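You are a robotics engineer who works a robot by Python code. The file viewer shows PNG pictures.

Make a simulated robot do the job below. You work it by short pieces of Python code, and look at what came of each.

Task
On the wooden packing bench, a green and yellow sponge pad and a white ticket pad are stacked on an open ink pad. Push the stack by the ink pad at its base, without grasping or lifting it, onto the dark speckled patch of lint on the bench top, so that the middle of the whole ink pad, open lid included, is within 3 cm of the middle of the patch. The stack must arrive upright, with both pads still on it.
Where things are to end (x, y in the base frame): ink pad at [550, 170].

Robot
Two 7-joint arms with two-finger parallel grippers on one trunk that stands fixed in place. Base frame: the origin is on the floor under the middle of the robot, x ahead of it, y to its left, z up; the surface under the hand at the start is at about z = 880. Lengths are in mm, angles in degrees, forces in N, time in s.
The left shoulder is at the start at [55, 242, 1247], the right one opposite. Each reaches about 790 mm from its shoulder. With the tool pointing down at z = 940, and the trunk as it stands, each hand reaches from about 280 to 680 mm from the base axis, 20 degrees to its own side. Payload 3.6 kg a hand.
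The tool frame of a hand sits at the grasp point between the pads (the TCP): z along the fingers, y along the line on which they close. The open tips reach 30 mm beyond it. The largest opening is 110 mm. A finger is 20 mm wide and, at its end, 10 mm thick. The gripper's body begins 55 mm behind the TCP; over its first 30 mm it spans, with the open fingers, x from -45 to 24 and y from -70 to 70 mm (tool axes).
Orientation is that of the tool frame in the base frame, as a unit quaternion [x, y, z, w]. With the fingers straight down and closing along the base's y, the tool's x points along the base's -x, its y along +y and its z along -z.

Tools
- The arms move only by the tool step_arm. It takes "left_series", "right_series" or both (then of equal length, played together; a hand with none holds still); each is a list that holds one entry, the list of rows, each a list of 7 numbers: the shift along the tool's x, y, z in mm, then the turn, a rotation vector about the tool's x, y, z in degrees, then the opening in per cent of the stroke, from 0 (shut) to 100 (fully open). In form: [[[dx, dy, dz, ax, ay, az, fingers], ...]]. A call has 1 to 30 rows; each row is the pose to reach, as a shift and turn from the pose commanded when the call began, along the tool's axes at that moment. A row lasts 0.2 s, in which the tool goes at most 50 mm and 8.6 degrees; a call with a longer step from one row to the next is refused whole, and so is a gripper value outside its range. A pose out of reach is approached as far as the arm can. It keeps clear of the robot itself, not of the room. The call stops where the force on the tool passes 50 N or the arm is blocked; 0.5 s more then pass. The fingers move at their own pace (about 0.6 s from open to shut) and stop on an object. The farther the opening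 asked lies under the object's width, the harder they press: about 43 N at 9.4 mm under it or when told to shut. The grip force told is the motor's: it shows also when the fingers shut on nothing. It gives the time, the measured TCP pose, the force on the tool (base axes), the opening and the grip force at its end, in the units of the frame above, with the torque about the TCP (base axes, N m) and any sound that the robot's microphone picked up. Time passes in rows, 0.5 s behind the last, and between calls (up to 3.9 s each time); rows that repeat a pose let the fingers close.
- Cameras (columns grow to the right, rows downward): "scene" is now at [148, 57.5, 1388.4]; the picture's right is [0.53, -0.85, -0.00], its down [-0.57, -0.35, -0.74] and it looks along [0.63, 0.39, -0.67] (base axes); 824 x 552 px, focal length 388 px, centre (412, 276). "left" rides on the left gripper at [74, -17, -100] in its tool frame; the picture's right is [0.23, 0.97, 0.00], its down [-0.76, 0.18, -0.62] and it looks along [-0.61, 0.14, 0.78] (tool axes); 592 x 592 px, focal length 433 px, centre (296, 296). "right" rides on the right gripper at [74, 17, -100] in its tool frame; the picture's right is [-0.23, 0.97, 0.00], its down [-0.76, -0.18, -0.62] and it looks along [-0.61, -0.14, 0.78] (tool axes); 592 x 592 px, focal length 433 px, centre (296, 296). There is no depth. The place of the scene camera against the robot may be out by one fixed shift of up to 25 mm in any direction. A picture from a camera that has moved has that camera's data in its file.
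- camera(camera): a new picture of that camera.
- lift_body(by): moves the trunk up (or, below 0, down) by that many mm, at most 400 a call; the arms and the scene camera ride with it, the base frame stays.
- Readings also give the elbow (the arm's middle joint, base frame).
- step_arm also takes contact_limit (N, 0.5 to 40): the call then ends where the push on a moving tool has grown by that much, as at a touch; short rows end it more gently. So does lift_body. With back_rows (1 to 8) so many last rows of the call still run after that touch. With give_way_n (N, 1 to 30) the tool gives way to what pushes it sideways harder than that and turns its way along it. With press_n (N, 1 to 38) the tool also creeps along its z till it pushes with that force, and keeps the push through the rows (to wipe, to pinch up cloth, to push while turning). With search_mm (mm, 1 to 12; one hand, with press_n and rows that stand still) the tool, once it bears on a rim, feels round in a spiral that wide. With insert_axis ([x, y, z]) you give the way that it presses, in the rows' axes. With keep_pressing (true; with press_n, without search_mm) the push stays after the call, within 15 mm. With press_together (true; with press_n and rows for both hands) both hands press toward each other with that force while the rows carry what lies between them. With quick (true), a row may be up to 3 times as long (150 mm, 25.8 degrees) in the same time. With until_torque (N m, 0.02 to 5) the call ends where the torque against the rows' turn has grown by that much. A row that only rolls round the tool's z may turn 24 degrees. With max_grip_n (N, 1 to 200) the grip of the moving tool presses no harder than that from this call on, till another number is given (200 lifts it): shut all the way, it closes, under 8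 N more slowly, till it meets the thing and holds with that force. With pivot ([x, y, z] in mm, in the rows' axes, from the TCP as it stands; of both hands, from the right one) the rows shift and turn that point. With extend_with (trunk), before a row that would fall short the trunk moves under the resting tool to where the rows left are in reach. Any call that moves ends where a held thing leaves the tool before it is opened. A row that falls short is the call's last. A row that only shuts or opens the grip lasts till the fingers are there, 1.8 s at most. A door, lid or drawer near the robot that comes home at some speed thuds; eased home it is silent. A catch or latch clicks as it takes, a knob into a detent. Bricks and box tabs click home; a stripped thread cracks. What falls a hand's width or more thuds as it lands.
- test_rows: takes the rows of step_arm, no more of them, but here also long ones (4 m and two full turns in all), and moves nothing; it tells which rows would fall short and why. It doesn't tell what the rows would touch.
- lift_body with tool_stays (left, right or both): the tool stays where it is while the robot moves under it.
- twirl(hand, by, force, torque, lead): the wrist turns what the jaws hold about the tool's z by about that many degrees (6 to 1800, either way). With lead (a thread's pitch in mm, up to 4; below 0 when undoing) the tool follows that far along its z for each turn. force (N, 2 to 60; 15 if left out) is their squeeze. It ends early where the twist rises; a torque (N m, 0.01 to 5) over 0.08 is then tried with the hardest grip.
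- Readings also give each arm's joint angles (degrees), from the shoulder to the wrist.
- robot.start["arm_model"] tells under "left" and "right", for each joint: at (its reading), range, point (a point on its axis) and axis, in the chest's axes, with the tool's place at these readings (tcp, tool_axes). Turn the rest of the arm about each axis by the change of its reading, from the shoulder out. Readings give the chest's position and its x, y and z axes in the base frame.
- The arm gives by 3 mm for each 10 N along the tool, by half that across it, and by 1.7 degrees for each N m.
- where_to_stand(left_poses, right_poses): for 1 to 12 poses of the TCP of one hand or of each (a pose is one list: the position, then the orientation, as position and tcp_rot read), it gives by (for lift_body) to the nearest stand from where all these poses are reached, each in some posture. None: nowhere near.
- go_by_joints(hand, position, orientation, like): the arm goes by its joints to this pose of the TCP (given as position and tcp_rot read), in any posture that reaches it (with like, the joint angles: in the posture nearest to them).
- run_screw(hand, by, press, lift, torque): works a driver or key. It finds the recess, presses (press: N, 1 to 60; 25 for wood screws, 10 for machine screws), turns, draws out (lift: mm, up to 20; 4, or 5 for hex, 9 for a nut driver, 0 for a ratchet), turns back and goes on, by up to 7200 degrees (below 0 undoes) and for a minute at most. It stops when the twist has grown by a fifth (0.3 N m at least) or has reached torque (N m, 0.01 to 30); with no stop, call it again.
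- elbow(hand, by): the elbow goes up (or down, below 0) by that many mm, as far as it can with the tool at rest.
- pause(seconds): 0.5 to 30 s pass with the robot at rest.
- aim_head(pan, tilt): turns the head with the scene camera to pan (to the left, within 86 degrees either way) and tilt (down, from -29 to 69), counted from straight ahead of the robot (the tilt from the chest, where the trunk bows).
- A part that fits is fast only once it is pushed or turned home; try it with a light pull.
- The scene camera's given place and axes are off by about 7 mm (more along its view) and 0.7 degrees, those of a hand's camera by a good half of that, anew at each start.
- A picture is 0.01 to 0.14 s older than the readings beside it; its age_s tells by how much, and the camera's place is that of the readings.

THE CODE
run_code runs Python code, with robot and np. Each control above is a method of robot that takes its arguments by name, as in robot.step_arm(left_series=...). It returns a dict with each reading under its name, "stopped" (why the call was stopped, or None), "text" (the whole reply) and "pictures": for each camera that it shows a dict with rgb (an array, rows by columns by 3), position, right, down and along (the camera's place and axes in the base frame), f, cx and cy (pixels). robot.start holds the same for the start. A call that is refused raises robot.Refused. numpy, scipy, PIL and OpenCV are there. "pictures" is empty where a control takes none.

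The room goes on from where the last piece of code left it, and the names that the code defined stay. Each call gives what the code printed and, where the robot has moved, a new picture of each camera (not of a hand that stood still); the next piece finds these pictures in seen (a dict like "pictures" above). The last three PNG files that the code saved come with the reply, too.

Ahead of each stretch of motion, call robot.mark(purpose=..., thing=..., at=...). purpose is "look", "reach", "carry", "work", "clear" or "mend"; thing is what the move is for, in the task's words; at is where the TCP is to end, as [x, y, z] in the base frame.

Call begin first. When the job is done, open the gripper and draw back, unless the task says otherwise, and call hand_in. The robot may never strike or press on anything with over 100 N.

Request:
begin()

```text
The code runs in /workdir/runs/start0.
time_s: 0.0
left_position: [380.5, 425.0, 1169.2]
left_tcp_rot: [-0.001, 1.0, 0.0, 0.001]
left_ft_force: [-0.7, 0.5, 0.8]
left_torque: [0.03, 0.0, 0.03]
left_opening: 110.2
left_gripper_force: 0.1
left_joint angles: [-2.4, 121.0, 7.7, 110.7, 146.5, -93.5, 50.1]
left_elbow: [107.7, 507.7, 1404.2]
right_position: [468.9, 8.4, 1125.4]
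right_tcp_rot: [0.0, 1.0, 0.0, 0.0]
right_ft_force: [0.4, 0.4, -0.6]
right_torque: [0.03, -0.03, -0.02]
right_opening: 110.0
right_gripper_force: 0.0
right_joint angles: [114.8, 7.8, -103.2, 83.3, -100.0, 98.9, -138.4]
right_elbow: [351.9, -257.4, 1343.6]
trunk travel left (down, up): [-362.0, 401.0]
chest position: [34.4, 0.3, 1248.4]
chest axes: [[0.9952, 0.0, -0.098], [0.0, 1.0, -0.0002], [0.098, 0.0002, 0.9952]]
head pan, tilt: [31.8, 41.9]
at 0 s; pictures: scene, right, left
```

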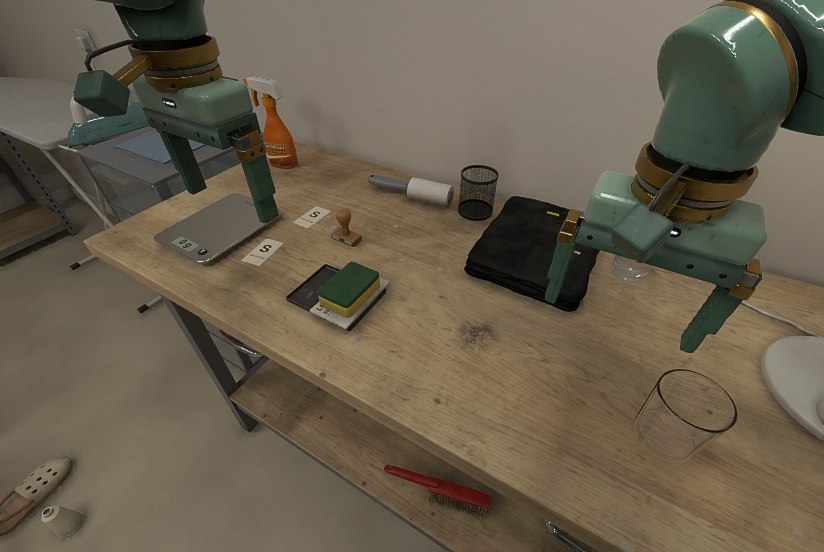

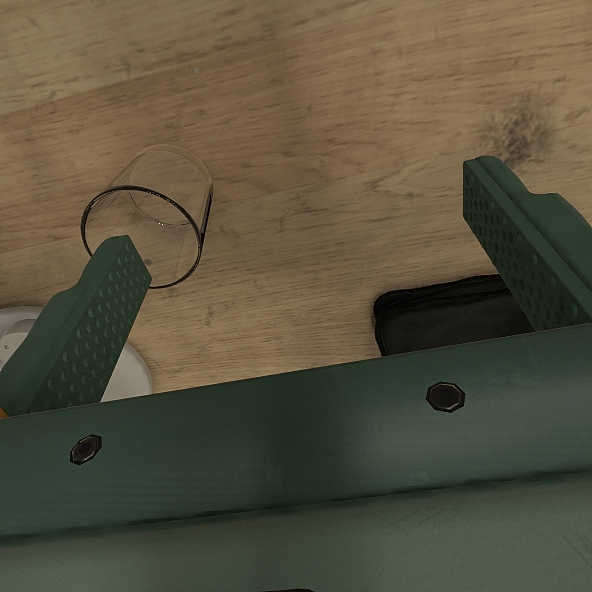

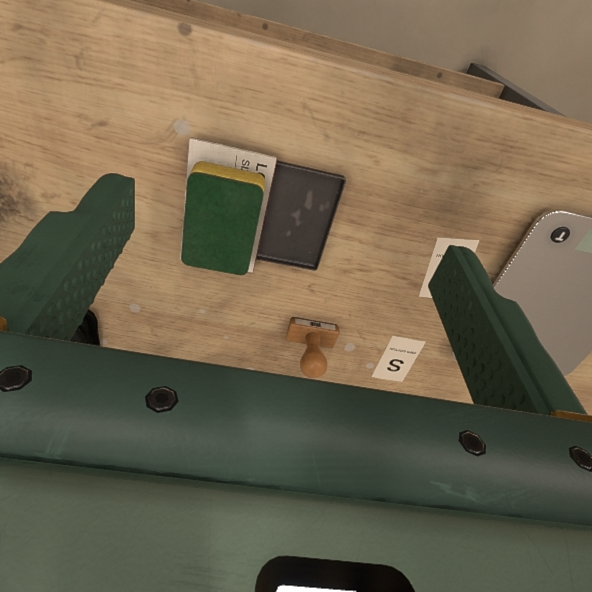

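```python
from PIL import Image
import cv2
P=robot.start['pictures']
for k,v in P.items():
    print(k,{a:b for a,b in v.items() if a!='rgb'})
def crop(p,box,s,name):
    im=Image.fromarray(np.asarray(p['rgb']).astype(np.uint8)).crop(box)
    im=im.resize((im.width*s,im.height*s),Image.BICUBIC); im.save(name)
crop(P['scene'],(270,240,410,345),8,'a.png')
crop(P['left'],(160,120,370,295),5,'b.png')
def ray(p,u,v):
    d=np.array(p['along'])+np.array(p['right'])*(u-p['cx'])/p['f']+np.array(p['down'])*(v-p['cy'])/p['f']
    return np.array(p['position']),d/np.linalg.norm(d)
def onz(p,u,v,z):
    o,d=ray(p,u,v); return o+d*(z-o[2])/d[2]
def proj(p,X):
    d=np.array(X)-np.array(p['position']); z=d@np.array(p['along'])
    return np.array([p['cx']+p['f']*(d@np.array(p['right']))/z,p['cy']+p['f']*(d@np.array(p['down']))/z])
print(robot.start['arm_model'])
```

```text
scene {'position': array([ 148. ,   57.5, 1388.4]), 'right': array([ 5.274e-01, -8.496e-01, -1.000e-04]), 'down': array([-0.5678, -0.3524, -0.744 ]), 'along': array([ 0.6321,  0.3924, -0.6682]), 'f': 387.6, 'cx': 412.0, 'cy': 276.0, 'age_s': 0.106}
right {'position': array([ 394.9,   25.8, 1224.7]), 'right': array([0.2266, 0.974 , 0.001 ]), 'down': array([ 0.7622, -0.178 ,  0.6223]), 'along': array([ 0.6063, -0.1403, -0.7827]), 'f': 432.6, 'cx': 296.0, 'cy': 296.0, 'age_s': 0.133}
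left {'position': array([ 307.4,  406.7, 1269.4]), 'right': array([-0.2278,  0.9737,  0.0015]), 'down': array([0.7617, 0.1773, 0.6232]), 'along': array([ 0.6066,  0.1432, -0.7821]), 'f': 432.6, 'cx': 296.0, 'cy': 296.0, 'age_s': 0.119}
{'left': {'at': [-2.44, 120.97, 7.66, 110.7, 146.48, -93.5, 50.1], 'range': [[-66.0, 170.0], [-23.0, 147.0], [-147.0, 147.0], [2.0, 144.0], [-164.0, 164.0], [-164.0, 164.0], [-172.0, 172.0]], 'point': [[19.4, 173.4, 0.3], [19.4, 241.5, 0.3], [21.4, 321.7, 48.4], [55.2, 506.9, 162.9], [151.1, 495.8, 167.1], [331.9, 423.9, 144.8], [337.3, 423.9, 90.1]], 'axis': [[0.0, -1.0, -0.0002], [0.9991, 0.0, -0.042], [-0.0216, -0.8573, -0.5143], [0.0974, 0.5102, -0.8545], [-0.9232, 0.3671, 0.114], [-0.7099, -0.5566, 0.4316], [-0.0989, -0.0008, 0.9951]], 'slides': [False, False, False, False, False, False, False], 'tcp': [350.7, 424.1, -44.3], 'tool_axes': [[-0.9951, -0.001, -0.0989], [-0.0011, 1.0, 0.0007], [0.0989, 0.0008, -0.9951]]}, 'right': {'at': [114.76, 7.76, -103.22, 83.26, -100.04, 98.95, -138.43], 'range': [[-66.0, 170.0], [-23.0, 147.0], [-147.0, 147.0], [2.0, 144.0], [-164.0, 164.0], [-164.0, 164.0], [-172.0, 172.0]], 'point': [[19.4, -173.9, 0.2], [19.4, -242.0, 0.2], [103.6, -254.6, 39.1], [306.3, -256.0, 125.3], [361.1, -176.4, 128.4], [423.6, 8.1, 108.4], [429.0, 8.2, 53.6]], 'axis': [[0.0, -1.0, -0.0002], [0.4193, 0.0002, -0.9079], [0.8996, -0.1351, 0.4154], [-0.3801, 0.2264, 0.8968], [0.3193, 0.9421, -0.1025], [-0.5231, 0.6479, -0.5537], [0.0977, 0.0003, -0.9952]], 'slides': [False, False, False, False, False, False, False], 'tcp': [442.2, 8.2, -80.7], 'tool_axes': [[-0.9952, -0.0001, -0.0977], [-0.0001, 1.0, 0.0003], [0.0977, 0.0003, -0.9952]]}}
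at 0 s; pictures: a.png, b.png
```

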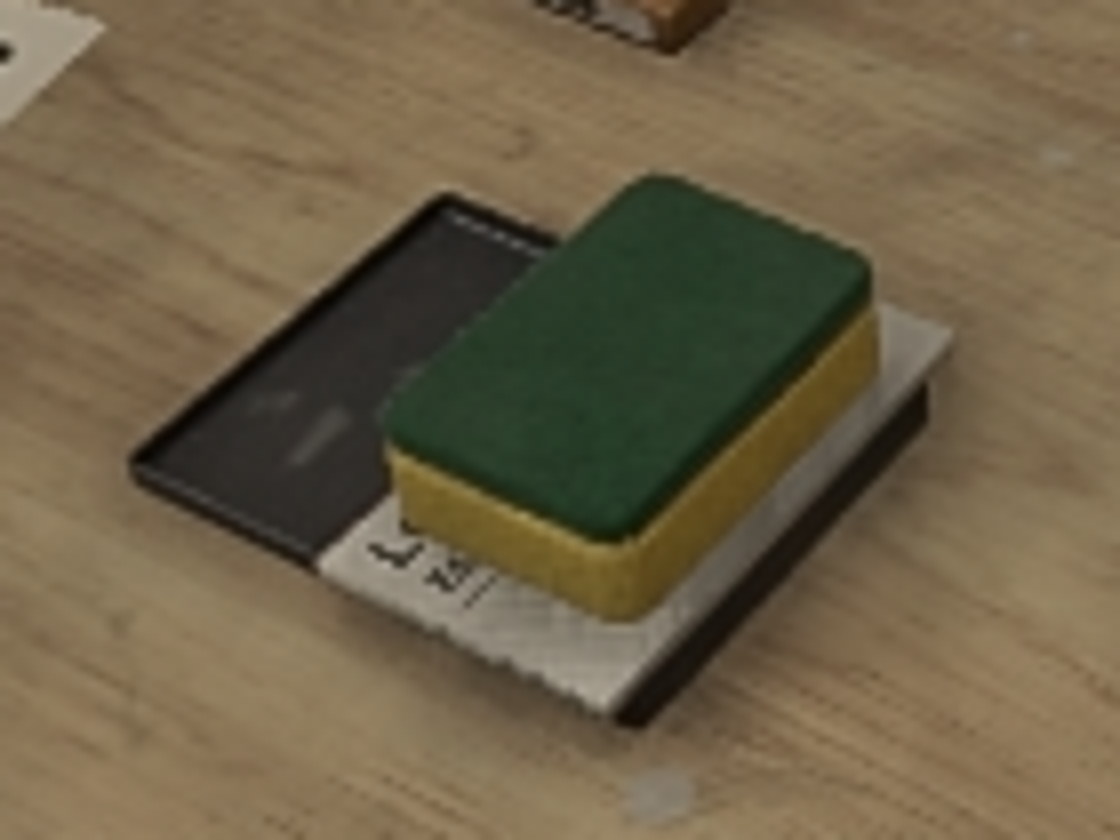

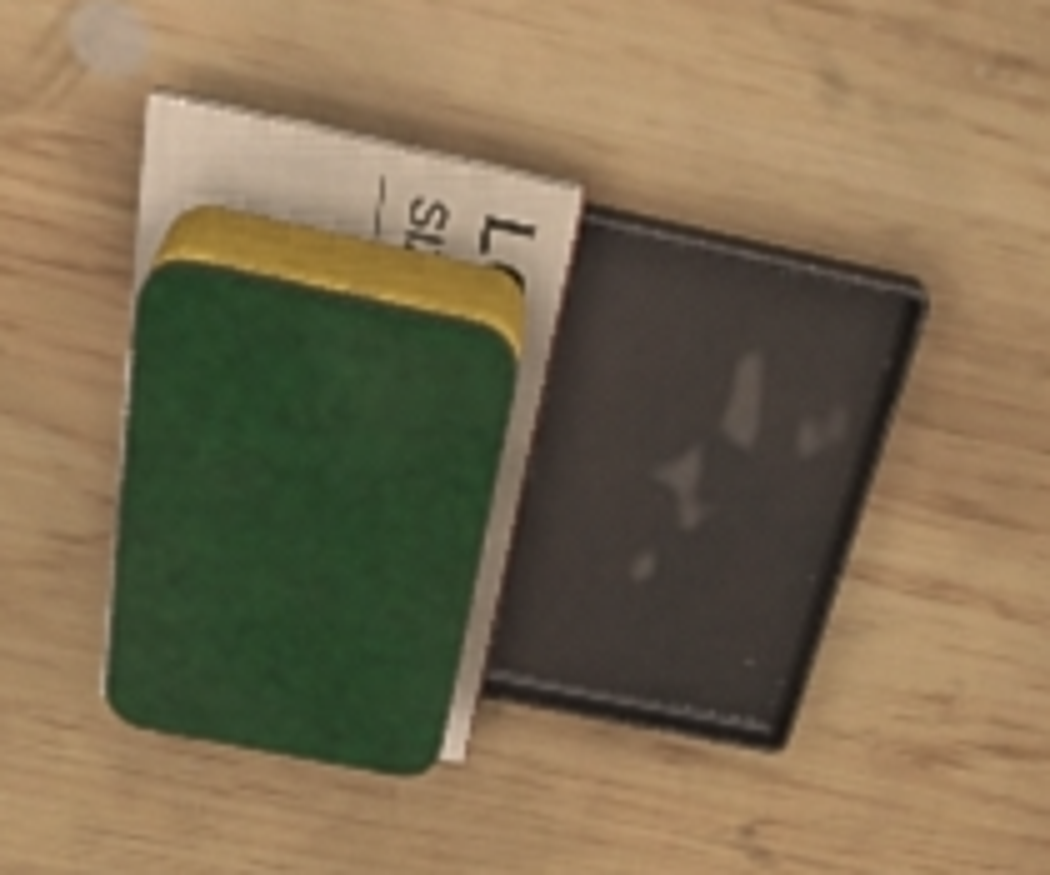

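```python
def tri(obs):
    A=np.zeros((3,3));b=np.zeros(3);R=[]
    for p,u,v in obs:
        o,d=ray(p,u,v);M=np.eye(3)-np.outer(d,d);A+=M;b+=M@o;R.append((o,M))
    X=np.linalg.solve(A,b)
    return X.round(1),[round(float(np.linalg.norm(M@(X-o))),1) for o,M in R]
S,L,Rr=P['scene'],P['left'],P['right']
s=lambda x,y:(S,270+x/8,240+y/8); l=lambda x,y:(L,160+x/5,120+y/5)
pts={'lid near left':((128,463),(928,287)),'lid far left':((445,192),(785,750)),'ticket nr':((612,708),(150,95)),'ticket nl':((315,563),(583,187)),'spot':((660,795),(108,38)),'spot2':((1055,155),((135-160)*5,(308-120)*5))}
for k,(a,b) in pts.items():
    print(k,tri([s(*a),l(*b)]),onz(*s(*a),880).round(1),onz(*l(*b),880).round(1))
print('patch',tri([(S,476,334),(Rr,520,128)]),onz(S,476,334,880),onz(Rr,520,128,880),onz(L,0,197,880))
for n,a in {'base nr bottom':(638,728),'base fr bottom':(928,425),'ticket fr':(953,328)}.items(): print(n,onz(*s(*a),880).round(1),onz(*s(*a),895).round(1))
print('knot',tri([(S,323,374),(L,185,29)]))
print('stamp',onz(S,346,243,880),'cloth',onz(S,466,273,880),onz(S,575,311,880),'glass',onz(S,665,435,880))
print('labels',onz(S,262,252,880),onz(S,312,217,880),'scale',onz(S,205,265,880),onz(S,280,220,880),'edge',onz(S,85,242,880),onz(S,600,535,880))
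crop(S,(420,290,540,380),8,'a.png')
crop(Rr,(440,60,592,200),6,'b.png')
```

```text
lid near left (array([436.3, 483.2, 922.3]), [6.4, 6.4]) [454.8 521.9 880. ] [459.3 491.  880. ]
lid far left (array([532.7, 482. , 927.4]), [3.5, 3.5]) [567.4 524.5 880. ] [568.6 492.1 880. ]
ticket nr (array([435.4, 353.2, 922.6]), [4.5, 4.5]) [456.1 380.3 880. ] [456.4 345.  880. ]
ticket nl (array([430. , 422.9, 930.7]), [5.8, 5.8]) [454.2 463.4 880. ] [455.2 423.6 880. ]
spot (array([434.6, 342.8, 903.6]), [4.8, 4.8]) [443.  356.9 880. ] [448.1 337.1 880. ]
spot2 (array([560.1, 329.7, 989. ]), [6.1, 6.1]) [661.5 400.8 880. ] [669.9 297.7 880. ]
patch (array([534.3, 171.8, 904.3]), [10.3, 10.3]) [561.62028627 187.5318507  880.        ] [538.87119417 171.63279249 880.        ] [554.79793217 169.6245055  880.        ]
base nr bottom [454.7 372.1 880. ] [445.7 362.8 895. ]
base fr bottom [562.5 372.1 880. ] [550.3 362.8 895. ]
ticket fr [593.3 386.  880. ] [580.1 376.3 895. ]
knot (array([363.4, 340.5, 900.3]), [5.9, 5.9])
stamp [644.46231412 534.15439011 880.        ] cloth [692.86612906 269.90058344 880.        ] [702.85155354  59.77480191 880.        ] glass [ 536.26241348 -102.68876649  880.        ]
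labels [526.50980546 664.7206183  880.        ] [681.62954411 666.96510278 880.        ] scale [436.01597954 730.20071965 880.        ] [632.68941823 721.84396451 880.        ] edge [ 347.83769039 1018.95696717  880.        ] [369.82873099 -53.81468442 880.        ]
at 0 s; pictures: a.png, b.png
```

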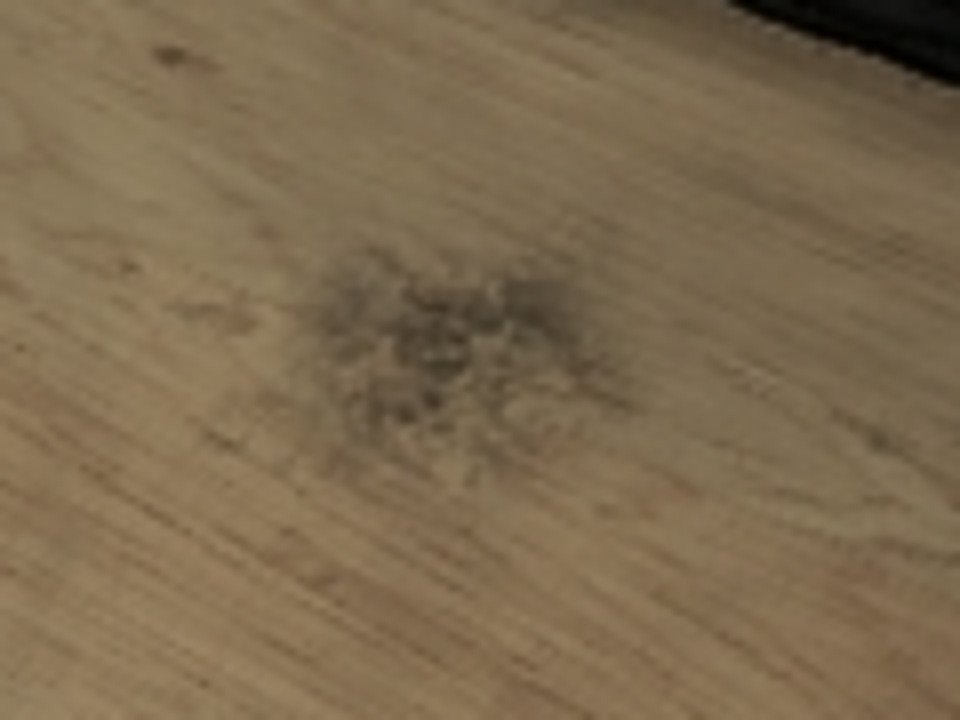

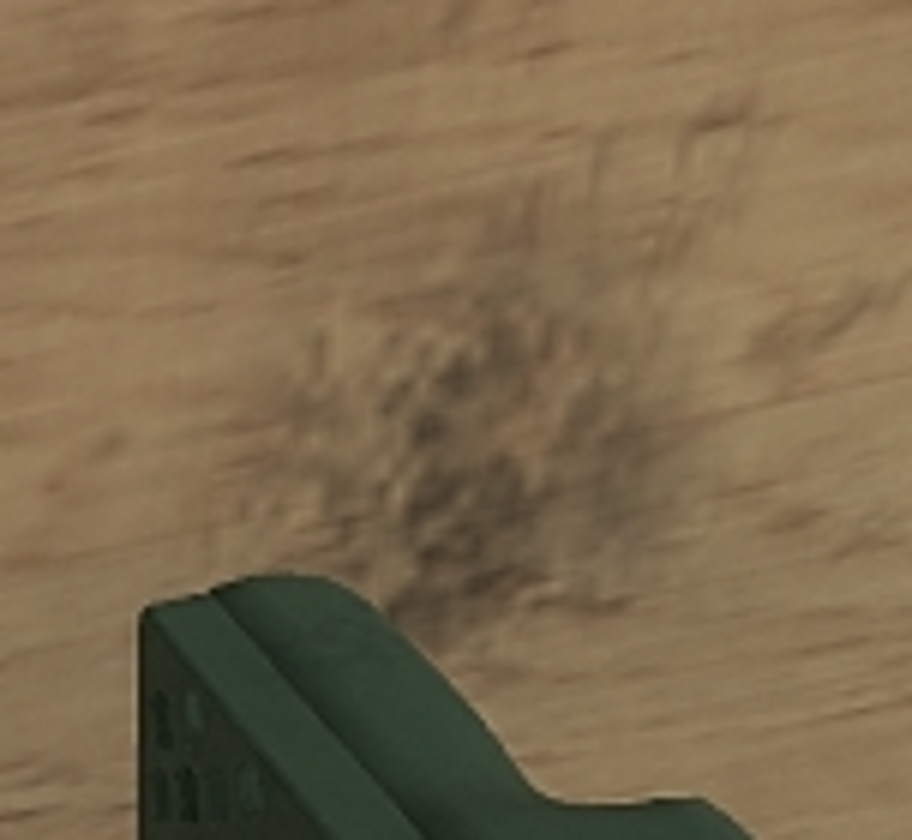

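```python
def ortho(p,z,x0=330,x1=780,y0=50,y1=780,sc=1.6):
    ys=np.arange(y1,y0,-1/sc); xs=np.arange(x1,x0,-1/sc)
    Y,X=np.meshgrid(ys,xs); D=np.stack([X,Y,np.full_like(X,z)],-1)-np.array(p['position'])
    w=D@np.array(p['along']); u=p['cx']+p['f']*(D@np.array(p['right']))/w-.5; v=p['cy']+p['f']*(D@np.array(p['down']))/w-.5
    im=cv2.remap(np.asarray(p['rgb']).astype(np.uint8),u.astype(np.float32),v.astype(np.float32),cv2.INTER_CUBIC)
    for x in range(int(np.ceil(x0/50)*50),x1,50):
        for y in range(int(np.ceil(y0/50)*50),y1,50):
            c=(int((y1-y)*sc),int((x1-x)*sc)); cv2.drawMarker(im,c,(0,255,255),cv2.MARKER_CROSS,6,1)
            if x%100==0 and y%100==0: cv2.putText(im,f'{x},{y}',(c[0]+3,c[1]-3),cv2.FONT_HERSHEY_SIMPLEX,.35,(0,255,255))
    return im
Image.fromarray(ortho(S,880)).save('a.png');Image.fromarray(ortho(L,880)).save('b.png');Image.fromarray(ortho(Rr,880)).save('c.png')
```

```text
at 0 s; pictures: a.png, b.png, c.png
```

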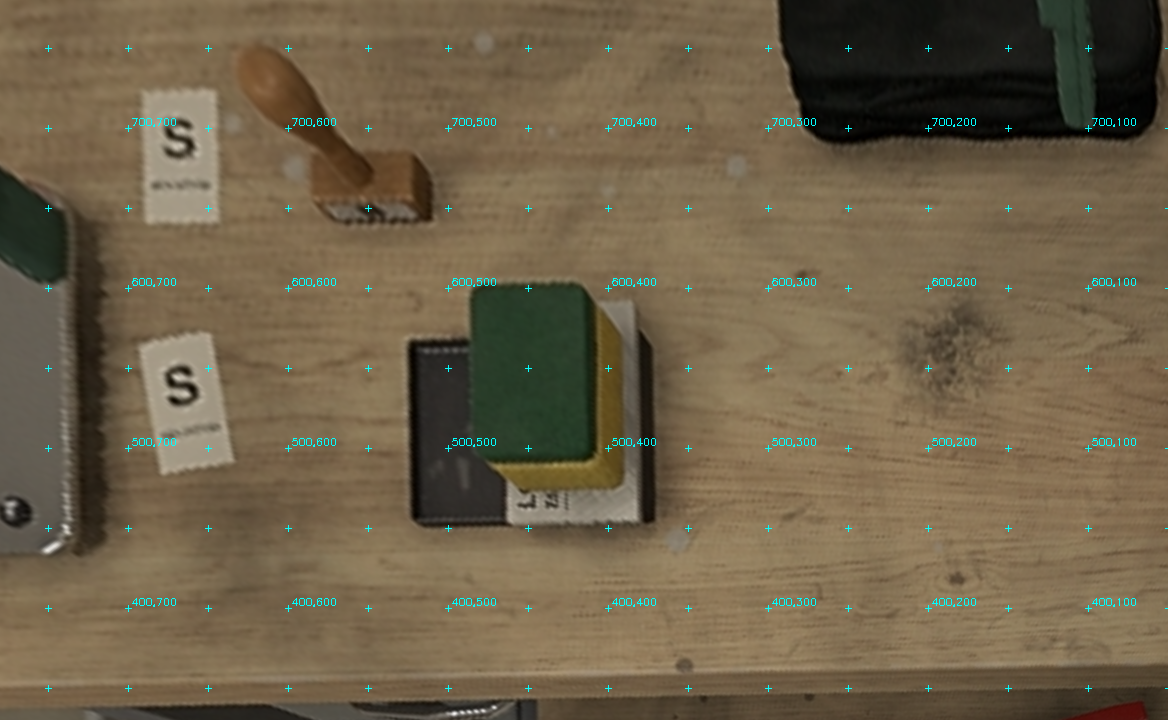

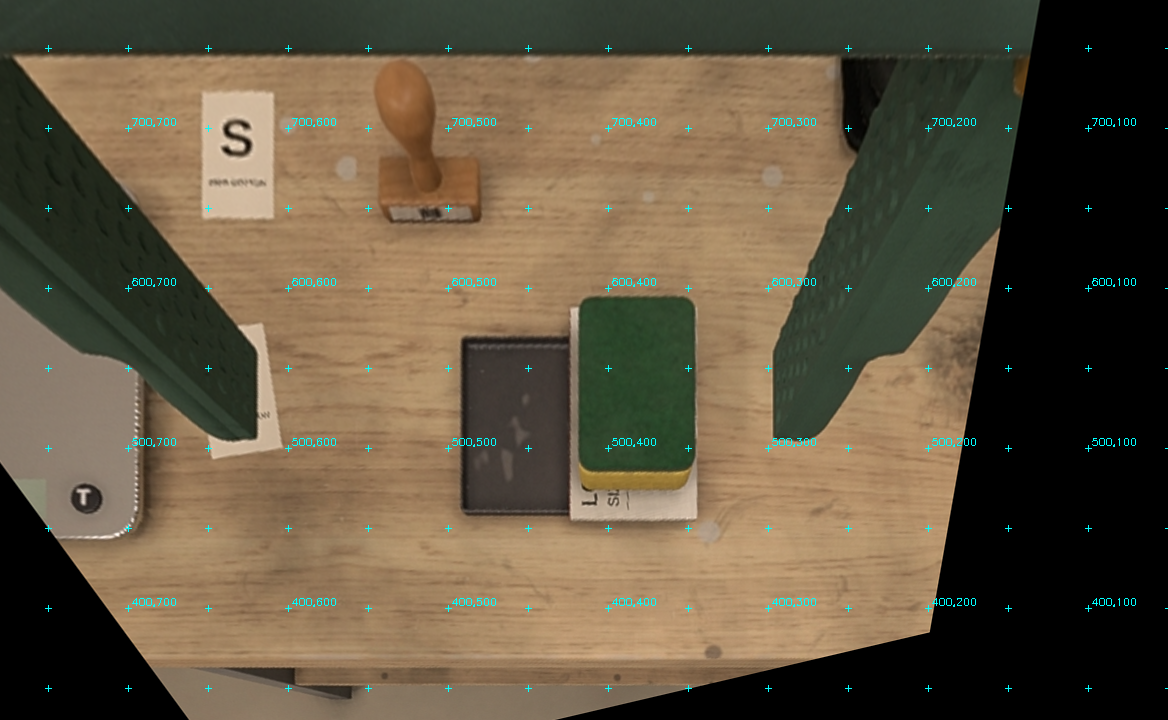

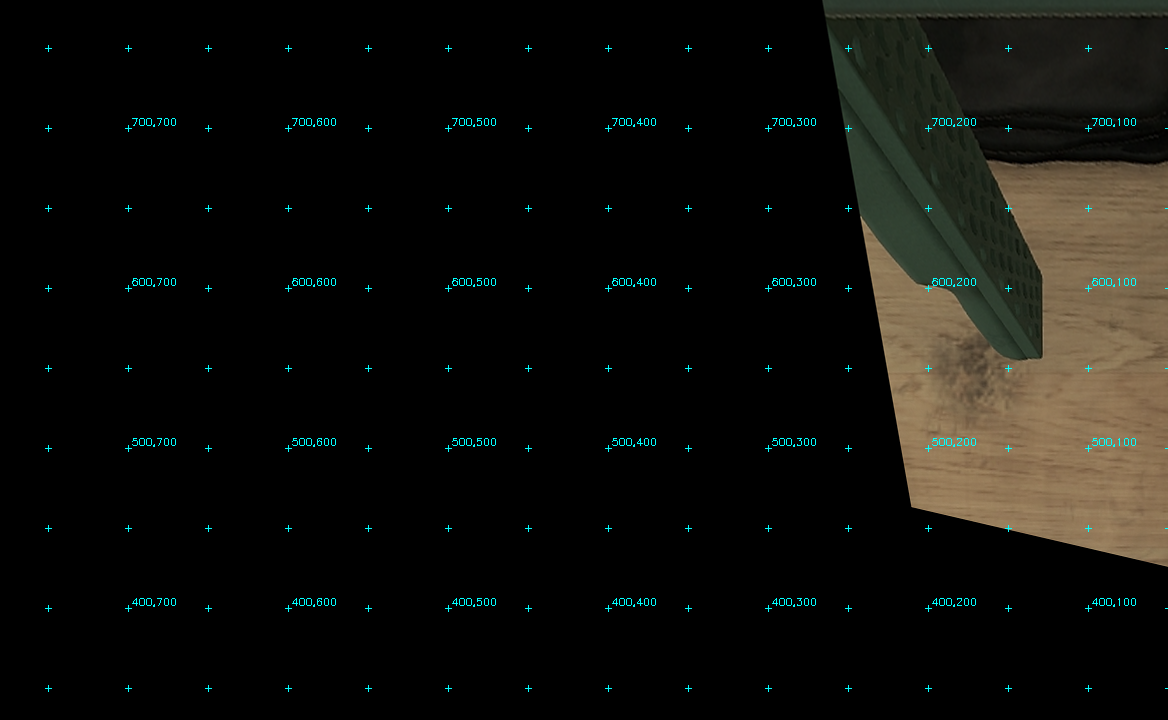

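```python
from scipy.optimize import least_squares
from scipy.spatial.transform import Rotation as Rot
o2w=lambda a:np.array([780-a[1]/1.6,780-a[0]/1.6,880])
pairs=[((678,541),(708,531)),((685,665),(713,652)),((737,166),(772,176)),((609,191),(648,197)),((294,168),(346,168)),((142,90),(202,92)),((217,90),(274,92)),((145,223),(202,218)),((219,222),(273,218)),((210,332),(263,323)),((234,462),(282,447)),((161,474),(212,459))]
uv=[proj(S,o2w(a)) for a,b in pairs]; W=[o2w(b) for a,b in pairs]
def adj(p,x):
    q=dict(p);R=Rot.from_rotvec(np.radians(x[3:6]))
    q['position']=np.array(p['position'])+x[:3]
    for k in('right','down','along'):q[k]=R.apply(p[k])
    return q
def res(x):
    q=adj(S,x); return np.concatenate([np.concatenate([proj(q,w)-u for w,u in zip(W,uv)])/0.5,x[:3]/15,x[3:]/1.0])
f=least_squares(res,np.zeros(6));xS=f.x;print(xS.round(2),np.abs(f.fun).max())
S2=adj(S,xS)
s=lambda x,y:(S2,270+x/8,240+y/8)
for k,(a,b) in list(pts.items())[:5]: print(k,tri([s(*a),l(*b)]))
print('sponge top',tri([s(390,425),l(505,335)]),tri([s(655,175),l(432,768)]))
for n,a in {'base nr bottom':(638,728),'base fr bottom':(928,425),'lid nl bottom':(133,483)}.items(): print(n,onz(*s(*a),880).round(1))
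print('patch',onz(S2,476.5,335,880))
```

```text
[ 14.37  -3.27 -20.43   0.18   0.23  -1.  ] 1.3620471154823923
lid near left (array([456.9, 489. , 888.2]), [0.8, 0.8])
lid far left (array([564.7, 490.7, 886.5]), [0.3, 0.3])
ticket nr (array([449.2, 348. , 899.4]), [0.3, 0.3])
ticket nl (array([447.2, 422.6, 902.2]), [0.3, 0.3])
spot (array([447.7, 337.3, 881.3]), [0.0, 0.0])
sponge top (array([465.5, 413.5, 929.7]), [1.4, 1.4]) (array([556.5, 415.9, 928.9]), [0.9, 0.9])
base nr bottom [460.  352.4 880. ]
base fr bottom [563.  350.3 880. ]
lid nl bottom [458.8 491.  880. ]
patch [557.12650432 171.76885831 880.        ]
at 0 s; pictures: none, as the robot has not moved
```

```python
st=robot.start
def pose(r): return np.array(r['left_position'],float),Rot.from_quat(r['left_tcp_rot'])
def mkrows(p0,R0,ps,Rs,gs):
    return [[*map(float,R0.inv().apply(np.array(p)-p0)),*map(float,np.degrees((R0.inv()*R).as_rotvec())),float(g)] for p,R,g in zip(ps,Rs,gs)]
Rpush=Rot.from_matrix(np.array([[0,1,0],[1,0,0],[0,0,-1]]).T)
p0,R0=pose(st)
ss=lambda t:3*t*t-2*t**3
N=18;goal=np.array([507,520,935.])
rv=(R0.inv()*Rpush).as_rotvec()
ps=[];Rs=[];gs=[]
for i in range(1,N+1):
    t=i/N;a=ss(min(1,t/0.9));b=ss(t)
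    ps.append(np.array([p0[0]+(goal[0]-p0[0])*a,p0[1]+(goal[1]-p0[1])*a,p0[2]+(goal[2]-p0[2])*b]));Rs.append(R0*Rot.from_rotvec(rv*b));gs.append(100-45*b)
rowsA=mkrows(p0,R0,ps,Rs,gs)
extra=mkrows(p0,R0,[[507,520,911],[507,500,911],[520,420,911],[533,335,911],[546,250,911],[546,290,1020]],[Rpush]*6,[55]*6)
print(robot.test_rows(left_series=[rowsA+extra])['text'])
print(np.round(rowsA[-1],1))
```

```text
left hand would fall short: row 19, 22, 23, 24 (row 19: joint 1, 5 at its end (1 is at the shoulder); short by 13.0 mm and 0.0 degrees; another posture of the arm reaches the last pose; with extend_with the robot looks for a place from which the rows are in reach)
[-1.262e+02  9.470e+01  2.345e+02  1.000e-01  1.000e-01  9.010e+01
  5.500e+01]
at 0 s; pictures: scene
```

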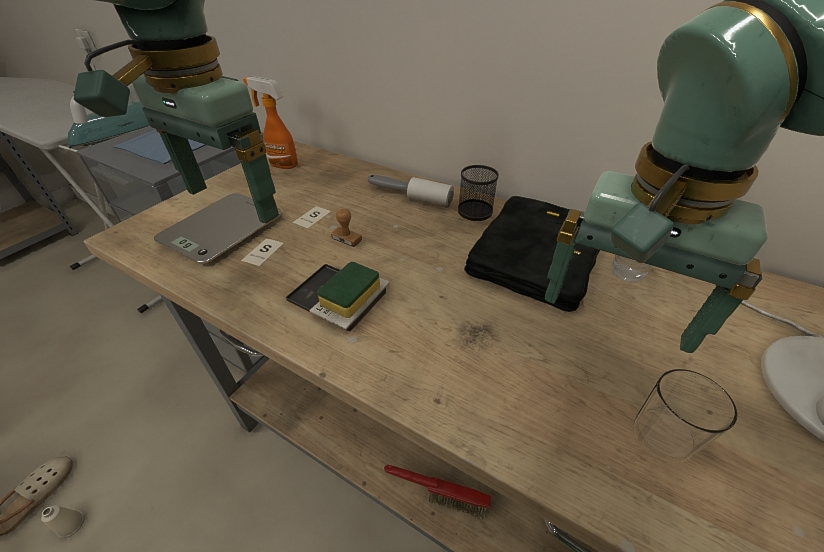

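```python
AM=st['arm_model']['left']
C0=np.array(st['chest position']);CA=np.array(st['chest axes']).T
lo,hi=np.array(AM['range']).T
def fk(q,C0=C0,CA=CA,full=False):
    R=np.eye(3);t=np.zeros(3);pts=[]
    for i in range(7):
        a=np.array(AM['axis'][i]);a/=np.linalg.norm(a);p=np.array(AM['point'][i])
        pts.append(C0+CA@(R@p+t))
        Ri=Rot.from_rotvec(a*np.radians(q[i]-AM['at'][i])).as_matrix()
        t=R@(p-Ri@p)+t;R=R@Ri
    P_=C0+CA@(R@np.array(AM['tcp'])+t);Rm=CA@R@np.array(AM['tool_axes']).T
    return (P_,Rm,pts) if full else (P_,Rm)
def ik(p,R,q0,w=0.02):
    def r(q):
        P_,Rm=fk(q);return np.concatenate([P_-p,3*np.degrees((Rot.from_matrix(Rm)*R.inv()).as_rotvec()),w*(q-q0)])
    f=least_squares(r,np.clip(q0,lo+1e-3,hi-1e-3),bounds=(lo,hi));return f.x,np.linalg.norm(f.fun[:6])
q0=np.array(AM['at']);print(fk(q0))
q=q0.copy()
for p,R in list(zip(ps,Rs))+[(np.array(a,float),Rpush) for a in [[507,520,911],[520,420,911],[533,335,911],[546,250,911]]]:
    q,e=ik(p,R,q);print(p.round(),q.round(),round(e,1),fk(q,full=True)[2][3].round())
rng=np.random.default_rng(0);sol=[]
for k in range(60):
    q,e=ik(goal,Rpush,rng.uniform(lo,hi),0.005)
    if e<1: sol.append(q)
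for q in sorted(sol,key=lambda q:np.abs(q-q0).sum())[:25]: print(q.round(),fk(q,full=True)[2][3].round(),np.minimum(q-lo,hi-q).min().round())
print(robot.where_to_stand(left_poses=[[*a,*Rpush.as_quat()] for a in [[507,520,911],[520,420,911],[546,250,911]]])['text'])
```

```text
(array([ 379.07524,  424.39114, 1169.85922]), array([[-1.00001572e+00, -1.02612000e-03,  9.05480000e-04],
       [-1.01978000e-03,  1.00000014e+00,  6.00980000e-04],
       [-9.05280000e-04,  6.04440000e-04, -1.00001588e+00]]))
[ 382.  426. 1167.] [ -3. 121.   8. 110. 146. -93.  49.] 0.0 [ 108.  508. 1403.]
[ 386.  429. 1161.] [ -5. 120.   9. 109. 145. -93.  47.] 0.0 [ 112.  510. 1398.]
[ 392.  434. 1152.] [ -8. 119.  11. 108. 143. -93.  43.] 0.0 [ 117.  513. 1390.]
[ 400.  440. 1140.] [-12. 117.  13. 106. 141. -92.  37.] 0.0 [ 125.  516. 1381.]
[ 409.  447. 1125.] [-16. 116.  15. 104. 139. -91.  30.] 0.0 [ 134.  518. 1372.]
[ 420.  454. 1108.] [-22. 116.  18. 101. 137. -89.  22.] 0.0 [ 144.  519. 1362.]
[ 431.  463. 1090.] [-28. 116.  21.  98. 135. -87.  12.] 0.0 [ 156.  518. 1353.]
[ 443.  472. 1072.] [-34. 116.  24.  94. 134. -85.   2.] 0.0 [ 168.  517. 1344.]
[ 454.  480. 1052.] [-40. 117.  27.  90. 133. -82.  -9.] 0.0 [ 182.  514. 1334.]
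[ 466.  489. 1033.] [-47. 118.  30.  85. 133. -80. -19.] 0.0 [ 195.  510. 1324.]
[ 476.  497. 1014.] [-53. 119.  33.  81. 133. -77. -30.] 0.0 [ 208.  506. 1313.]
[486. 504. 996.] [-58. 121.  36.  76. 133. -76. -40.] 0.0 [ 221.  501. 1302.]
[494. 510. 979.] [-64. 122.  38.  71. 134. -74. -50.] 0.0 [ 231.  496. 1290.]
[501. 515. 965.] [-66. 125.  36.  67. 137. -71. -59.] 0.0 [ 244.  488. 1285.]
[505. 519. 952.] [-66. 129.  29.  64. 144. -66. -70.] 0.0 [ 258.  475. 1288.]
[507. 520. 943.] [-66. 133.  22.  62. 151. -62. -79.] 0.0 [ 270.  464. 1290.]
[507. 520. 937.] [-66. 135.  17.  62. 156. -59. -84.] 0.0 [ 278.  456. 1292.]
[507. 520. 935.] [-66. 136.  16.  62. 158. -58. -87.] 0.0 [ 281.  453. 1293.]
[507. 520. 911.] [-66. 140.   7.  64. 164. -49. -93.] 9.1 [ 291.  441. 1295.]
[520. 420. 911.] [-66. 147.  13.  72. 156. -47. -77.] 0.0 [ 314.  406. 1304.]
[533. 335. 911.] [-66. 147.  26.  81. 136. -47. -54.] 12.6 [ 317.  401. 1307.]
[546. 250. 911.] [-66. 147.  35.  90. 122. -45. -37.] 41.2 [ 318.  398. 1309.]
[-66. 136.  16.  62. 158. -58. -87.] [ 281.  453. 1293.] 0.0
[  48.   46.  -21.   61.   90. -122.  -55.] [ 225.  460. 1101.] 42.0
[  46.   33.    4.   61.   74. -136.  -58.] [ 243.  415. 1068.] 28.0
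[  47.   28.   14.   61.   65. -139.  -62.] [ 255.  394. 1060.] 25.0
[ 46.  38.  -4.  62. 164. 132.  27.] [ 235.  433. 1077.] 0.0
[ 46.  38.  -4.  62. 164. 132.  27.] [ 235.  433. 1077.] 0.0
[-65. 147.  -5.  62. -22.  53.  49.] [ 309.  414. 1307.] 0.0
[-65. 147.  -5.  62. -22.  53.  49.] [ 309.  414. 1307.] 0.0
[  49.   21.   25.   61.   51. -140.  -69.] [ 270.  367. 1058.] 24.0
[  97.   58. -119.   62.  127.  -78.  -68.] [ 241.  493. 1236.] 28.0
[-66. 136.  16.  62. -53.  58.  62.] [ 281.  453. 1293.] 0.0
[-66. 136.  16.  62. -53.  58.  62.] [ 281.  453. 1293.] 0.0
[ 51.  18.  31.  61. 115. 139.  -1.] [ 280.  352. 1060.] 25.0
[ 54.  14.  40.  61. 107. 136.  -5.] [ 294.  333. 1067.] 28.0
[ 81.   1.  90.  61.  72. 100.  -4.] [ 354.  278. 1166.] 24.0
[82.  1. 92. 61. 71. 98. -4.] [ 356.  278. 1171.] 24.0
[83.  1. 94. 61. 70. 97. -3.] [ 357.  278. 1176.] 24.0
[ 89.   2. 104.  61.  63.  89.  -1.] [ 361.  282. 1202.] 25.0
[ 92.   3. 110.  61.  59.  84.   1.] [ 362.  287. 1217.] 26.0
[100.   7. 125.  62.  47.  72.   8.] [ 361.  305. 1252.] 22.0
[109.  16. 145.  62.  25.  59.  22.] [ 347.  344. 1290.] 2.0
[109.  17. 147.  62.  22.  59.  23.] [ 345.  348. 1292.] 0.0
[  54.   53.  -38.   62. -155.  113.   50.] [ 220.  479. 1128.] 9.0
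[  51.   51.  -31.   62. -162.  116.   47.] [ 221.  473. 1118.] 2.0
[  51.   50.  -29.   62. -164.  117.   46.] [ 222.  471. 1115.] 0.0
by: -200.0
at 0 s; pictures: scene
```

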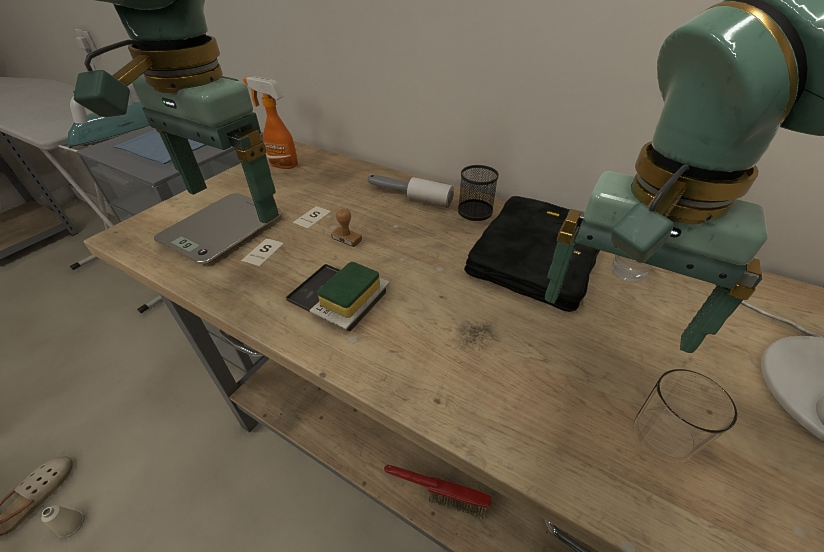

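```python
for a in [[507,520,935],[507,520,911],[520,420,911],[546,250,911]]:
    print(a,robot.where_to_stand(left_poses=[[*a,*Rpush.as_quat()]])['text'])
for seed in ([55,53,-40,62,98,-113,-55],[70,60,-70,62,110,-100,-58],[85,60,-100,62,120,-87,-63]):
    qg,e=ik(np.array([507,520,960.]),Rpush,np.array(seed,float));print('goal',qg.round(),e)
    q=qg
    for a in [[507,520,911],[520,420,911],[533,335,911],[546,250,911],[546,290,1020]]:
        q,e=ik(np.array(a,float),Rpush,q);print('  ',a,q.round(),round(e,1),fk(q,full=True)[2][3].round())
    for t in np.linspace(0,1,9):
        P_,Rm,pp=fk(q0+(qg-q0)*t,full=True);print('     ',P_.round(),Rm[:,2].round(2),pp[3].round())
```

```text
[507, 520, 935] by: -200.0
[507, 520, 911] by: -200.0
[520, 420, 911] by: -100.0
[546, 250, 911] by: -100.0
goal [  56.   55.  -39.   64.  102. -116.  -53.] 0.0011772313156301385
   [507, 520, 911] [  53.   52.  -40.   59.   96. -107.  -60.] 0.0 [ 222.  475. 1122.]
   [520, 420, 911] [  53.   48.  -44.   72.   97. -111.  -41.] 0.0 [ 233.  459. 1109.]
   [533, 335, 911] [  55.   40.  -49.   76.   96. -115.  -29.] 0.0 [ 259.  427. 1099.]
   [546, 250, 911] [  59.   31.  -53.   74.   95. -117.  -19.] 0.0 [ 288.  381. 1092.]
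   [546, 290, 1020] [  71.   39.  -56.   80.  115. -130.  -10.] 0.0 [ 294.  421. 1155.]
      [ 379.  424. 1170.] [ 0.  0. -1.] [ 105.  507. 1405.]
      [ 386.  481. 1165.] [ 0.08 -0.01 -1.  ] [  84.  529. 1368.]
      [ 389.  529. 1146.] [ 0.14 -0.03 -0.99] [  74.  544. 1325.]
      [ 393.  564. 1115.] [ 0.16 -0.04 -0.99] [  75.  553. 1281.]
      [ 402.  583. 1076.] [ 0.15 -0.06 -0.99] [  87.  553. 1238.]
      [ 418.  585. 1036.] [ 0.13 -0.07 -0.99] [ 110.  547. 1200.]
      [ 442.  574. 1000.] [ 0.09 -0.07 -0.99] [ 141.  533. 1170.]
      [472. 551. 973.] [ 0.04 -0.05 -1.  ] [ 179.  512. 1150.]
      [507. 520. 960.] [ 0.  0. -1.] [ 220.  485. 1140.]
goal [  72.   60.  -69.   64.  111. -102.  -57.] 0.0005668206447560816
   [507, 520, 911] [ 67.  57. -70.  59. 108. -94. -62.] 0.0 [ 226.  490. 1164.]
   [520, 420, 911] [ 68.  54. -73.  72. 105. -96. -44.] 0.0 [ 242.  476. 1159.]
   [533, 335, 911] [ 70.  46. -76.  76. 104. -98. -31.] 0.0 [ 271.  447. 1152.]
   [546, 250, 911] [  72.   36.  -78.   74.  103. -100.  -22.] 0.0 [ 304.  402. 1146.]
   [546, 290, 1020] [  84.   44.  -78.   80.  118. -113.  -17.] 0.0 [ 296.  436. 1203.]
      [ 379.  424. 1170.] [ 0.  0. -1.] [ 105.  507. 1405.]
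      [ 381.  484. 1160.] [ 0.07 -0.04 -1.  ] [  80.  528. 1370.]
      [ 379.  530. 1134.] [ 0.12 -0.07 -0.99] [  67.  543. 1330.]
      [ 381.  560. 1096.] [ 0.13 -0.11 -0.98] [  68.  552. 1288.]
      [ 391.  572. 1053.] [ 0.13 -0.14 -0.98] [  81.  554. 1249.]
      [ 410.  570. 1012.] [ 0.1  -0.15 -0.98] [ 106.  549. 1216.]
      [436. 556. 980.] [ 0.06 -0.14 -0.99] [ 140.  538. 1193.]
      [469. 538. 962.] [ 0.02 -0.09 -1.  ] [ 179.  522. 1182.]
      [507. 520. 960.] [-0. -0. -1.] [ 220.  500. 1184.]
goal [ 89.  61. -99.  64. 120. -90. -61.] 0.0008533974441920786
   [507, 520, 911] [ 83.  58. -99.  59. 118. -82. -66.] 0.0 [ 237.  492. 1200.]
   [520, 420, 911] [  85.   54. -102.   72.  114.  -82.  -48.] 0.0 [ 256.  478. 1204.]
   [533, 335, 911] [  87.   46. -103.   76.  112.  -82.  -36.] 0.0 [ 287.  447. 1204.]
   [546, 250, 911] [  87.   36. -104.   74.  112.  -83.  -26.] 0.0 [ 320.  401. 1201.]
   [546, 290, 1020] [ 100.   43. -104.   80.  124.  -96.  -25.] 0.0 [ 300.  435. 1258.]
      [ 379.  424. 1170.] [ 0.  0. -1.] [ 105.  507. 1405.]
      [ 375.  486. 1154.] [ 0.07 -0.07 -1.  ] [  76.  529. 1370.]
      [ 370.  529. 1119.] [ 0.11 -0.13 -0.98] [  61.  544. 1328.]
      [ 372.  552. 1073.] [ 0.12 -0.2  -0.97] [  62.  553. 1286.]
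      [ 383.  555. 1025.] [ 0.11 -0.24 -0.96] [  79.  554. 1248.]
      [405. 545. 984.] [ 0.08 -0.26 -0.96] [ 108.  549. 1219.]
      [434. 530. 956.] [ 0.04 -0.23 -0.97] [ 146.  538. 1205.]
      [468. 520. 946.] [ 0.01 -0.15 -0.99] [ 188.  522. 1205.]
      [507. 520. 960.] [-0. -0. -1.] [ 227.  502. 1222.]
at 0 s; pictures: scene
```

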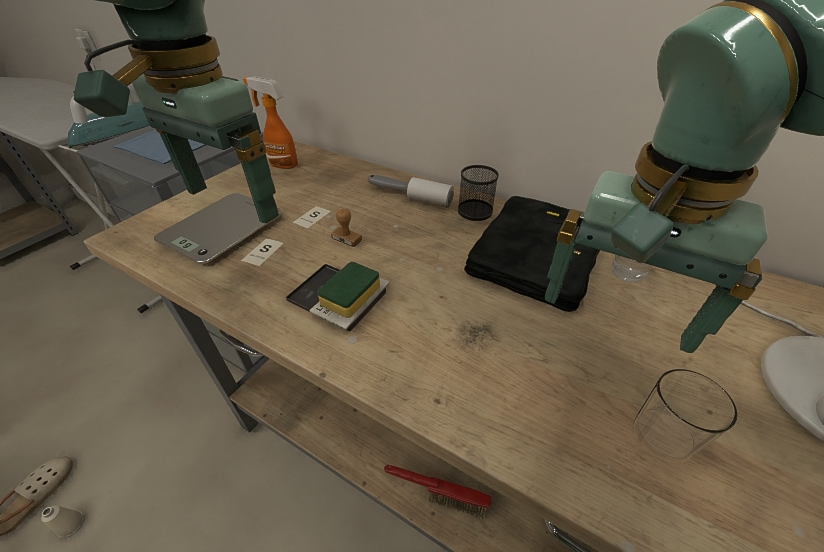

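```python
g=np.array([507,524,985.])
qg,e=ik(g,Rpush,np.array([74,60,-72,66,112,-103,-56.]));print(qg.round(),e)
robot.mark(purpose='reach',thing='ink pad',at=[507,518,912])
r=robot.go_by_joints(hand='left',position=g.tolist(),orientation=Rpush.as_quat().tolist(),like=qg.tolist())
print(r['text'])
```

```text
[  75.   62.  -71.   64.  114. -105.  -55.] 0.0008383170406836562
time_s: 2.7
left_position: [508.6, 524.7, 985.6]
left_tcp_rot: [0.708, 0.706, 0.001, 0.0]
left_ft_force: [1.0, 0.1, -0.3]
left_torque: [-0.01, -0.02, -0.02]
left_opening: 110.2
left_gripper_force: 0.0
left_joint angles: [74.4, 61.7, -69.2, 64.9, 113.7, -106.0, -54.9]
left_elbow: [220.3, 502.5, 1191.2]
right_position: [469.0, 8.7, 1125.6]
right_tcp_rot: [0.0, 1.0, 0.0, -0.001]
right_ft_force: [-0.5, 0.2, 1.0]
right_torque: [-0.03, 0.02, -0.01]
right_opening: 110.0
right_gripper_force: 0.0
right_joint angles: [114.9, 7.7, -103.2, 83.2, -100.0, 99.1, -138.5]
right_elbow: [351.9, -257.4, 1343.6]
trunk travel left (down, up): [-362.0, 401.0]
chest position: [35.2, -0.1, 1247.6]
chest axes: [[0.9951, 0.0, -0.0987], [0.0, 1.0, -0.0003], [0.0987, 0.0003, 0.9951]]
head pan, tilt: [31.8, 41.9]
at 3 s; pictures: scene, left
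```

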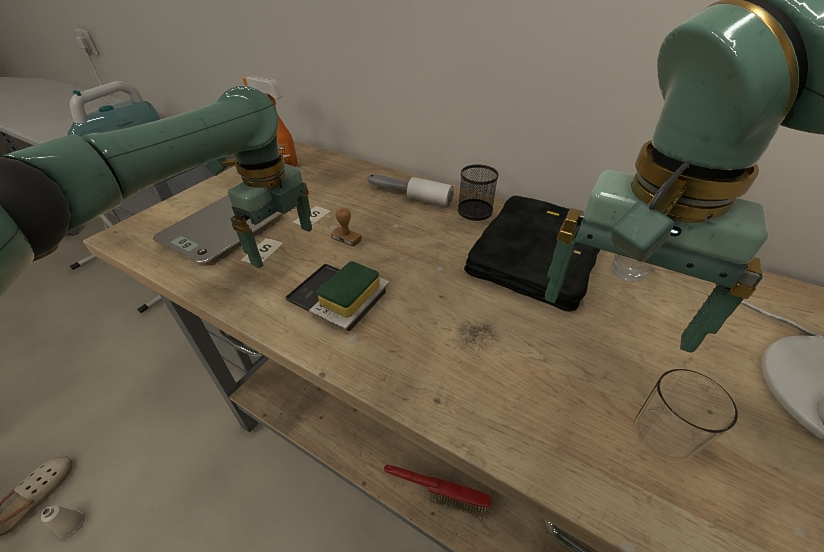

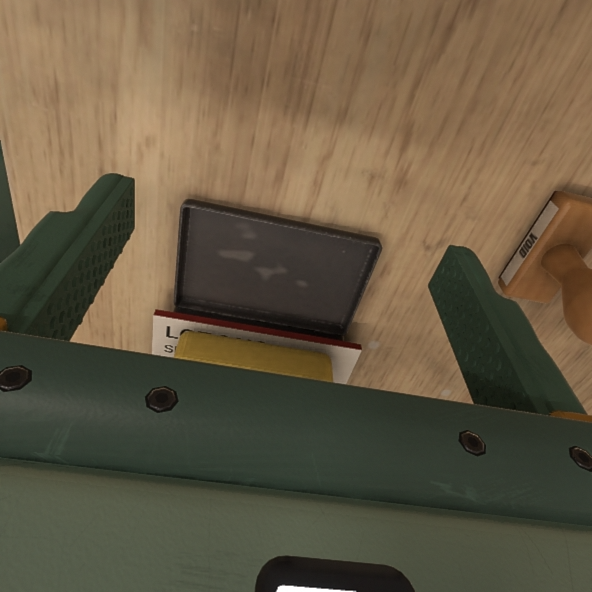

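```python
L1=seen['left']
crop(L1,(140,180,400,390),4,'a.png')
print(tri([(L1,182,206),l(928,287)]),tri([(L1,382,243),l(785,750)]),tri([(L1,153,316),l(583,187)]))
print('spot',tri([(L1,373,345),(L,*proj(L,o2w((648,197))))]))
for z in(880,887):print(onz(L1,182,206,z),onz(L1,382,243,z))
p0,R0=pose(r)
print(robot.test_rows(left_series=[mkrows(p0,R0,[[507,518,925],[507,518,908],[507,500,911],[520,420,911],[533,335,911],[546,250,911],[546,290,1020]],[Rpush]*7,[55]*7)])['text'])
```

```text
(array([457.3, 488.7, 887.6]), [1.1, 1.1]) (array([563.3, 490.4, 888. ]), [0.1, 0.1]) (array([448.2, 422.4, 900.2]), [0.7, 0.7])
spot (array([614. , 387.6, 886.3]), [29.7, 29.7])
[456.92897093 483.7457302  880.        ] [566.29400582 486.0009419  880.        ]
[458.1110846  487.62664273 887.        ] [563.75802699 489.8051838  887.        ]
every row is in reach
at 3 s; pictures: scene, a.png
```

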